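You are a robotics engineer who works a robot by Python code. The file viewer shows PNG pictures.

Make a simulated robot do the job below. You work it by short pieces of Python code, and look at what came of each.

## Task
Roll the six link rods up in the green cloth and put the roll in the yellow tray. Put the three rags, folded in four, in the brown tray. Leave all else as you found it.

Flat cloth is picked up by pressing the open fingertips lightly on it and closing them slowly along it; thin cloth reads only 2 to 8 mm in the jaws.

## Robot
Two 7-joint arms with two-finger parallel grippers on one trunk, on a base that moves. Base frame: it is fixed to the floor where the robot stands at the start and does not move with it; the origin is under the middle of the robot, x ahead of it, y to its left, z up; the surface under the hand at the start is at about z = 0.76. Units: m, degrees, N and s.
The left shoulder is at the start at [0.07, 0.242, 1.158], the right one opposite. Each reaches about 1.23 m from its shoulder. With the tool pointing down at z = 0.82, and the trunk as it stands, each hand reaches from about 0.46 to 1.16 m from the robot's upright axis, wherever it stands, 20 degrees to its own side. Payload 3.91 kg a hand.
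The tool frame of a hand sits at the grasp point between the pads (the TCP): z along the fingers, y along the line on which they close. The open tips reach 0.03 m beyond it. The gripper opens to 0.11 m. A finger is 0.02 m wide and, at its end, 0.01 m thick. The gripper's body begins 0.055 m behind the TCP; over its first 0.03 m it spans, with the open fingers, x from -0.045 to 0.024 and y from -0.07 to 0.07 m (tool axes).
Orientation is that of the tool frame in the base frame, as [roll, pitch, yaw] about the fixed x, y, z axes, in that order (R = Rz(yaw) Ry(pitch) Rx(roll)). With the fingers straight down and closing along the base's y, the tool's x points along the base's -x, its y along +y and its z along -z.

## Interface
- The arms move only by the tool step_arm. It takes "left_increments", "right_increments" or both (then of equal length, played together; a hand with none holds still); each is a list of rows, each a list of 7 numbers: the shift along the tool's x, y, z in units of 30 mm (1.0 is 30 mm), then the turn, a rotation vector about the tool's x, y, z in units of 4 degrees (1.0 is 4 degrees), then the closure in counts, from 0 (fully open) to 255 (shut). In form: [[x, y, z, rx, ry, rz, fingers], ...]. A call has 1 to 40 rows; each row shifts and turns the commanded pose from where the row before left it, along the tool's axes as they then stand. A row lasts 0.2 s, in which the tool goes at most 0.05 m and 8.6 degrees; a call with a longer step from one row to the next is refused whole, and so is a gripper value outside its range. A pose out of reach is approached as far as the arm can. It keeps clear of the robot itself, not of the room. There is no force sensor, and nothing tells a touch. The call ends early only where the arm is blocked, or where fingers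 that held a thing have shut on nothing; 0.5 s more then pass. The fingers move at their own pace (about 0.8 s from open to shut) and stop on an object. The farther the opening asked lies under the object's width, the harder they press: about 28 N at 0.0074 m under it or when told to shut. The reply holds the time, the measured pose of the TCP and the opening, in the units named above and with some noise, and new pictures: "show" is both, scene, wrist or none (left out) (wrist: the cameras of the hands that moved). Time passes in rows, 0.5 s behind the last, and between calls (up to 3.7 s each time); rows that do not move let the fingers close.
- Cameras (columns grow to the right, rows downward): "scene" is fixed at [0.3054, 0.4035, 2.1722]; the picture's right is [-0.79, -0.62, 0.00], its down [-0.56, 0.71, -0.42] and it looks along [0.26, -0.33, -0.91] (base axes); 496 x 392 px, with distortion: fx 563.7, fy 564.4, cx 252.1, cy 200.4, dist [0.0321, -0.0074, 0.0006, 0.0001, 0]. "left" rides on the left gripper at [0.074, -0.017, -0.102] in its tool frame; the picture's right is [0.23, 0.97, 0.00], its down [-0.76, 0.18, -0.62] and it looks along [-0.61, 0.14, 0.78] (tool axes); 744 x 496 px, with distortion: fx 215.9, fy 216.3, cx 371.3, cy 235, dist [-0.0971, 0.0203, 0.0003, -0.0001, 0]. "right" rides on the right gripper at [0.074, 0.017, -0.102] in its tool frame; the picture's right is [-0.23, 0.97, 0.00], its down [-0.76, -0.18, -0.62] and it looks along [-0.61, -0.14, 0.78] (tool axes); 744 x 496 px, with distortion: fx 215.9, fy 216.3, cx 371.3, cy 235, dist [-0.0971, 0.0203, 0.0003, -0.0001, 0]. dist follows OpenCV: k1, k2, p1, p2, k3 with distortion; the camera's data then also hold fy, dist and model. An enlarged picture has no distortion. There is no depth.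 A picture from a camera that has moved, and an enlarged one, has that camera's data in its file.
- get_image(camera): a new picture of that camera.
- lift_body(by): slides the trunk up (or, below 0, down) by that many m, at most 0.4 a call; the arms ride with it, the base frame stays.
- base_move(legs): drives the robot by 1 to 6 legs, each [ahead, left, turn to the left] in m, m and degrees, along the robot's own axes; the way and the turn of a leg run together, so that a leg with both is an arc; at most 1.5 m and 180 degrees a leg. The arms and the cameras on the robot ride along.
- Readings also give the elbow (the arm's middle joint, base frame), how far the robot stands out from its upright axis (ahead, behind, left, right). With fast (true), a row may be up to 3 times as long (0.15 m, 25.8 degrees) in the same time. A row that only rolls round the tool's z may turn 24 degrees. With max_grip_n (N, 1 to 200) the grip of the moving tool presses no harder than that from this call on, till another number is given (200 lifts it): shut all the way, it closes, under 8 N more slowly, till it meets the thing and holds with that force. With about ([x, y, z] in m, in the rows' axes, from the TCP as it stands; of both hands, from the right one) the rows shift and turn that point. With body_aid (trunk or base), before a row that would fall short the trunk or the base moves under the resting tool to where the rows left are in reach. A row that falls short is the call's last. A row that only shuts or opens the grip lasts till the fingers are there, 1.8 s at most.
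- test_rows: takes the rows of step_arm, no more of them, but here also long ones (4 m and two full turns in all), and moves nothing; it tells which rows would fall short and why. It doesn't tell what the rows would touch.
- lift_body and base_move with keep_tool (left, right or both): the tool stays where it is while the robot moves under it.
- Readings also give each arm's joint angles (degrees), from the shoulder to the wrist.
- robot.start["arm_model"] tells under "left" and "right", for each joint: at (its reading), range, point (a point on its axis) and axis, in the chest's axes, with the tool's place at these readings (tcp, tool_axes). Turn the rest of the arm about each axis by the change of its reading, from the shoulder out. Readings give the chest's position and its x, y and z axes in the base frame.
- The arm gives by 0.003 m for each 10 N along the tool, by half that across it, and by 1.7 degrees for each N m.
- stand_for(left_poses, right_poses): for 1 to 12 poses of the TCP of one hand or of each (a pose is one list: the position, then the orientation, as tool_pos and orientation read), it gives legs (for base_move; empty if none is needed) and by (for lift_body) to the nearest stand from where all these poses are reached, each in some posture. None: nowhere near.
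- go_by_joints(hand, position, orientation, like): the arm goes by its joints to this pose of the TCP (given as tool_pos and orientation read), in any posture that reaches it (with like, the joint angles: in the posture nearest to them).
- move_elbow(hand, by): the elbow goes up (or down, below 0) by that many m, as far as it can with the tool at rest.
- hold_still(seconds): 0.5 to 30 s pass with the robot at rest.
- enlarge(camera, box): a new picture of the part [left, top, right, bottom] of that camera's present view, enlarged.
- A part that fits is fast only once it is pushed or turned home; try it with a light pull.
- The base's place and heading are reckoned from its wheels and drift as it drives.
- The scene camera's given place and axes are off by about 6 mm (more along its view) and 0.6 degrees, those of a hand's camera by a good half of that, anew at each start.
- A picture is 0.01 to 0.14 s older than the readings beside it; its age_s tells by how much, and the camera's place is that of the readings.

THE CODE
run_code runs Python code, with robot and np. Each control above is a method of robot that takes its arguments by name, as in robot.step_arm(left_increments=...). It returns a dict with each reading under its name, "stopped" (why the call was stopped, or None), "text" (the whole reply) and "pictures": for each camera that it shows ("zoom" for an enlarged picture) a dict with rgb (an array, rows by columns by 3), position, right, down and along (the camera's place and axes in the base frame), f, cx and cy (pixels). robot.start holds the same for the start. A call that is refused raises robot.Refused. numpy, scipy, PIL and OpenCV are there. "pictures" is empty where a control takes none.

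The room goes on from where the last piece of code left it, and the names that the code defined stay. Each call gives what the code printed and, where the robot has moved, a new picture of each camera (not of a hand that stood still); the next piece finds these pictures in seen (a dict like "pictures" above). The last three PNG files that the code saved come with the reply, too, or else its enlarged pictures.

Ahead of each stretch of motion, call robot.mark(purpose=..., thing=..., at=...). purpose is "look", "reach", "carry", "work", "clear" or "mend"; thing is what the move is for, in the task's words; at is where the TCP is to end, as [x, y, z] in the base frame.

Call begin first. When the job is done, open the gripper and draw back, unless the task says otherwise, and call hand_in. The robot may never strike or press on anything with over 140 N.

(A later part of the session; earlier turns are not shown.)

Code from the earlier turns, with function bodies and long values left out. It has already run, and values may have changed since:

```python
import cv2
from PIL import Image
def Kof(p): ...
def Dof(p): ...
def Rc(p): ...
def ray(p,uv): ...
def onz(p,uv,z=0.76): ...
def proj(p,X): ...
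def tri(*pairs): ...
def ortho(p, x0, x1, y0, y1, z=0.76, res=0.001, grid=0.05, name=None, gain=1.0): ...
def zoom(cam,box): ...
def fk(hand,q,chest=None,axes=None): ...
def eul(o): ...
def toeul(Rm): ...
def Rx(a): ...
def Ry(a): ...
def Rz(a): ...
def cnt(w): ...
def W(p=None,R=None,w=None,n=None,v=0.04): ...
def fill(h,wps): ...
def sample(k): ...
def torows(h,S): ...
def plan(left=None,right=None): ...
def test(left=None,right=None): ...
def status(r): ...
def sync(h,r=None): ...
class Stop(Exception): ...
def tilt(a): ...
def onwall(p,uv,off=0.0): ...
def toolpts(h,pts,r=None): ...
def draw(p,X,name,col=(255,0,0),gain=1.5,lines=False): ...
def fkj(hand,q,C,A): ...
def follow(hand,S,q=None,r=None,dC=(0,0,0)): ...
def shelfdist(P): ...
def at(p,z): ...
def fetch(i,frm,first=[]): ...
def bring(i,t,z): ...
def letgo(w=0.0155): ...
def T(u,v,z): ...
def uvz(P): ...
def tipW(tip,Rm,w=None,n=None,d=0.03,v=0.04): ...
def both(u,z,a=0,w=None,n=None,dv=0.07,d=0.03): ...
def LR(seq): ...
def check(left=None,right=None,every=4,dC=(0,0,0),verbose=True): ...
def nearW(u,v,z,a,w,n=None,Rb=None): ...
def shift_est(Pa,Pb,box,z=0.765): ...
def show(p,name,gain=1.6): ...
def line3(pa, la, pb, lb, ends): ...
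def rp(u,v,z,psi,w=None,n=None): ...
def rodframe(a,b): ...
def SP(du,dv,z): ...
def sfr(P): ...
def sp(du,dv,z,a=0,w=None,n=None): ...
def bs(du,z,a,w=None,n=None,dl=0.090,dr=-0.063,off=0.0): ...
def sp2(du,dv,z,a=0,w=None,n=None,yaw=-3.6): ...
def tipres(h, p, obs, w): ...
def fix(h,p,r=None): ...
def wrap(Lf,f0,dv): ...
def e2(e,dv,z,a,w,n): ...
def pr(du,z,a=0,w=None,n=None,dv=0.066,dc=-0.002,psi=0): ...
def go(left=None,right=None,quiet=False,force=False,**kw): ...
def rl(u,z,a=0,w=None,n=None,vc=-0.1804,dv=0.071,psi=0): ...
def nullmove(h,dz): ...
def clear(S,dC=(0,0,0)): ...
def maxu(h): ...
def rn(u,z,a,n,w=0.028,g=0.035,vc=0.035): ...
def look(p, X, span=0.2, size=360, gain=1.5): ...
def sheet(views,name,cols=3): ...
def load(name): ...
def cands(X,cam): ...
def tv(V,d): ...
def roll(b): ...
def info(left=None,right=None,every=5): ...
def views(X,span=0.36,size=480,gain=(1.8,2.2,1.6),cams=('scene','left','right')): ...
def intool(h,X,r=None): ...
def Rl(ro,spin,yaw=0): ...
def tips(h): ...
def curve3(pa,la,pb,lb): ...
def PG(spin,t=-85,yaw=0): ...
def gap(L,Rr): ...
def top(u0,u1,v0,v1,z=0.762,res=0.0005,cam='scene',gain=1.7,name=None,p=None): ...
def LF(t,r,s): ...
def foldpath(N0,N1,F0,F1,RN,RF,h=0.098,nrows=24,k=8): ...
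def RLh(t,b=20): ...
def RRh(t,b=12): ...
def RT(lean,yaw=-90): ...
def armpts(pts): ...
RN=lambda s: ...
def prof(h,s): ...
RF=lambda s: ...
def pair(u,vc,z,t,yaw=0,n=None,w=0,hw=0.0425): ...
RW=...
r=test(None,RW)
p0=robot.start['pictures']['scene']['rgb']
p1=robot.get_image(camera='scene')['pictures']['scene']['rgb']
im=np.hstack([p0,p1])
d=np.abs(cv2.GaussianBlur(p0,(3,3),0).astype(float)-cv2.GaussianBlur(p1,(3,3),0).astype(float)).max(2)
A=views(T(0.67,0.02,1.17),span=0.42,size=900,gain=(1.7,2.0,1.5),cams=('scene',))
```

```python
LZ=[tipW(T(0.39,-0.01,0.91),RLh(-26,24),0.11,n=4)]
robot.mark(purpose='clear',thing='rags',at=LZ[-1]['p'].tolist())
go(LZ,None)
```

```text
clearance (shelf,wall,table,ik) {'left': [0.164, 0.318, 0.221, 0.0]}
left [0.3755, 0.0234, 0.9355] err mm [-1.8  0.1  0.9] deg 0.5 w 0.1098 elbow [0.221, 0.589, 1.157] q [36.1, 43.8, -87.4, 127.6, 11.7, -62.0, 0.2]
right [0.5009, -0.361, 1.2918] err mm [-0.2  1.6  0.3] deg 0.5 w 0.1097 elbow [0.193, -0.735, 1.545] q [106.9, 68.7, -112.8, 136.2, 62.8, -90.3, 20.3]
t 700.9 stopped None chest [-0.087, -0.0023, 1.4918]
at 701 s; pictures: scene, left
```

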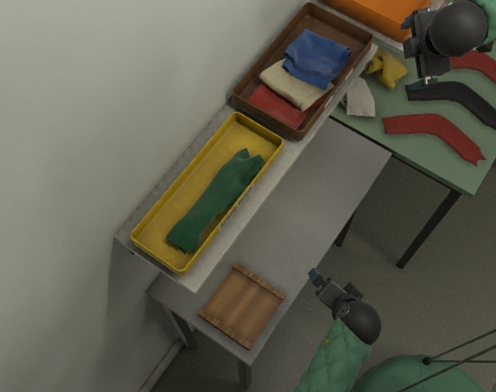

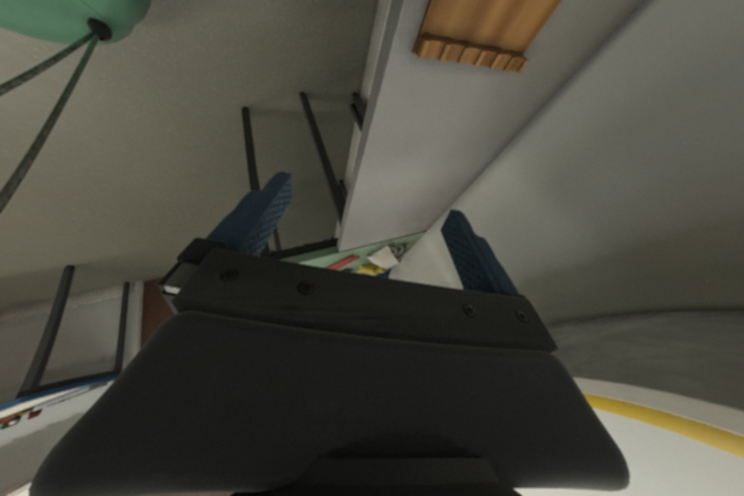

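Request:
hand_in()

```text
Handed in.
```

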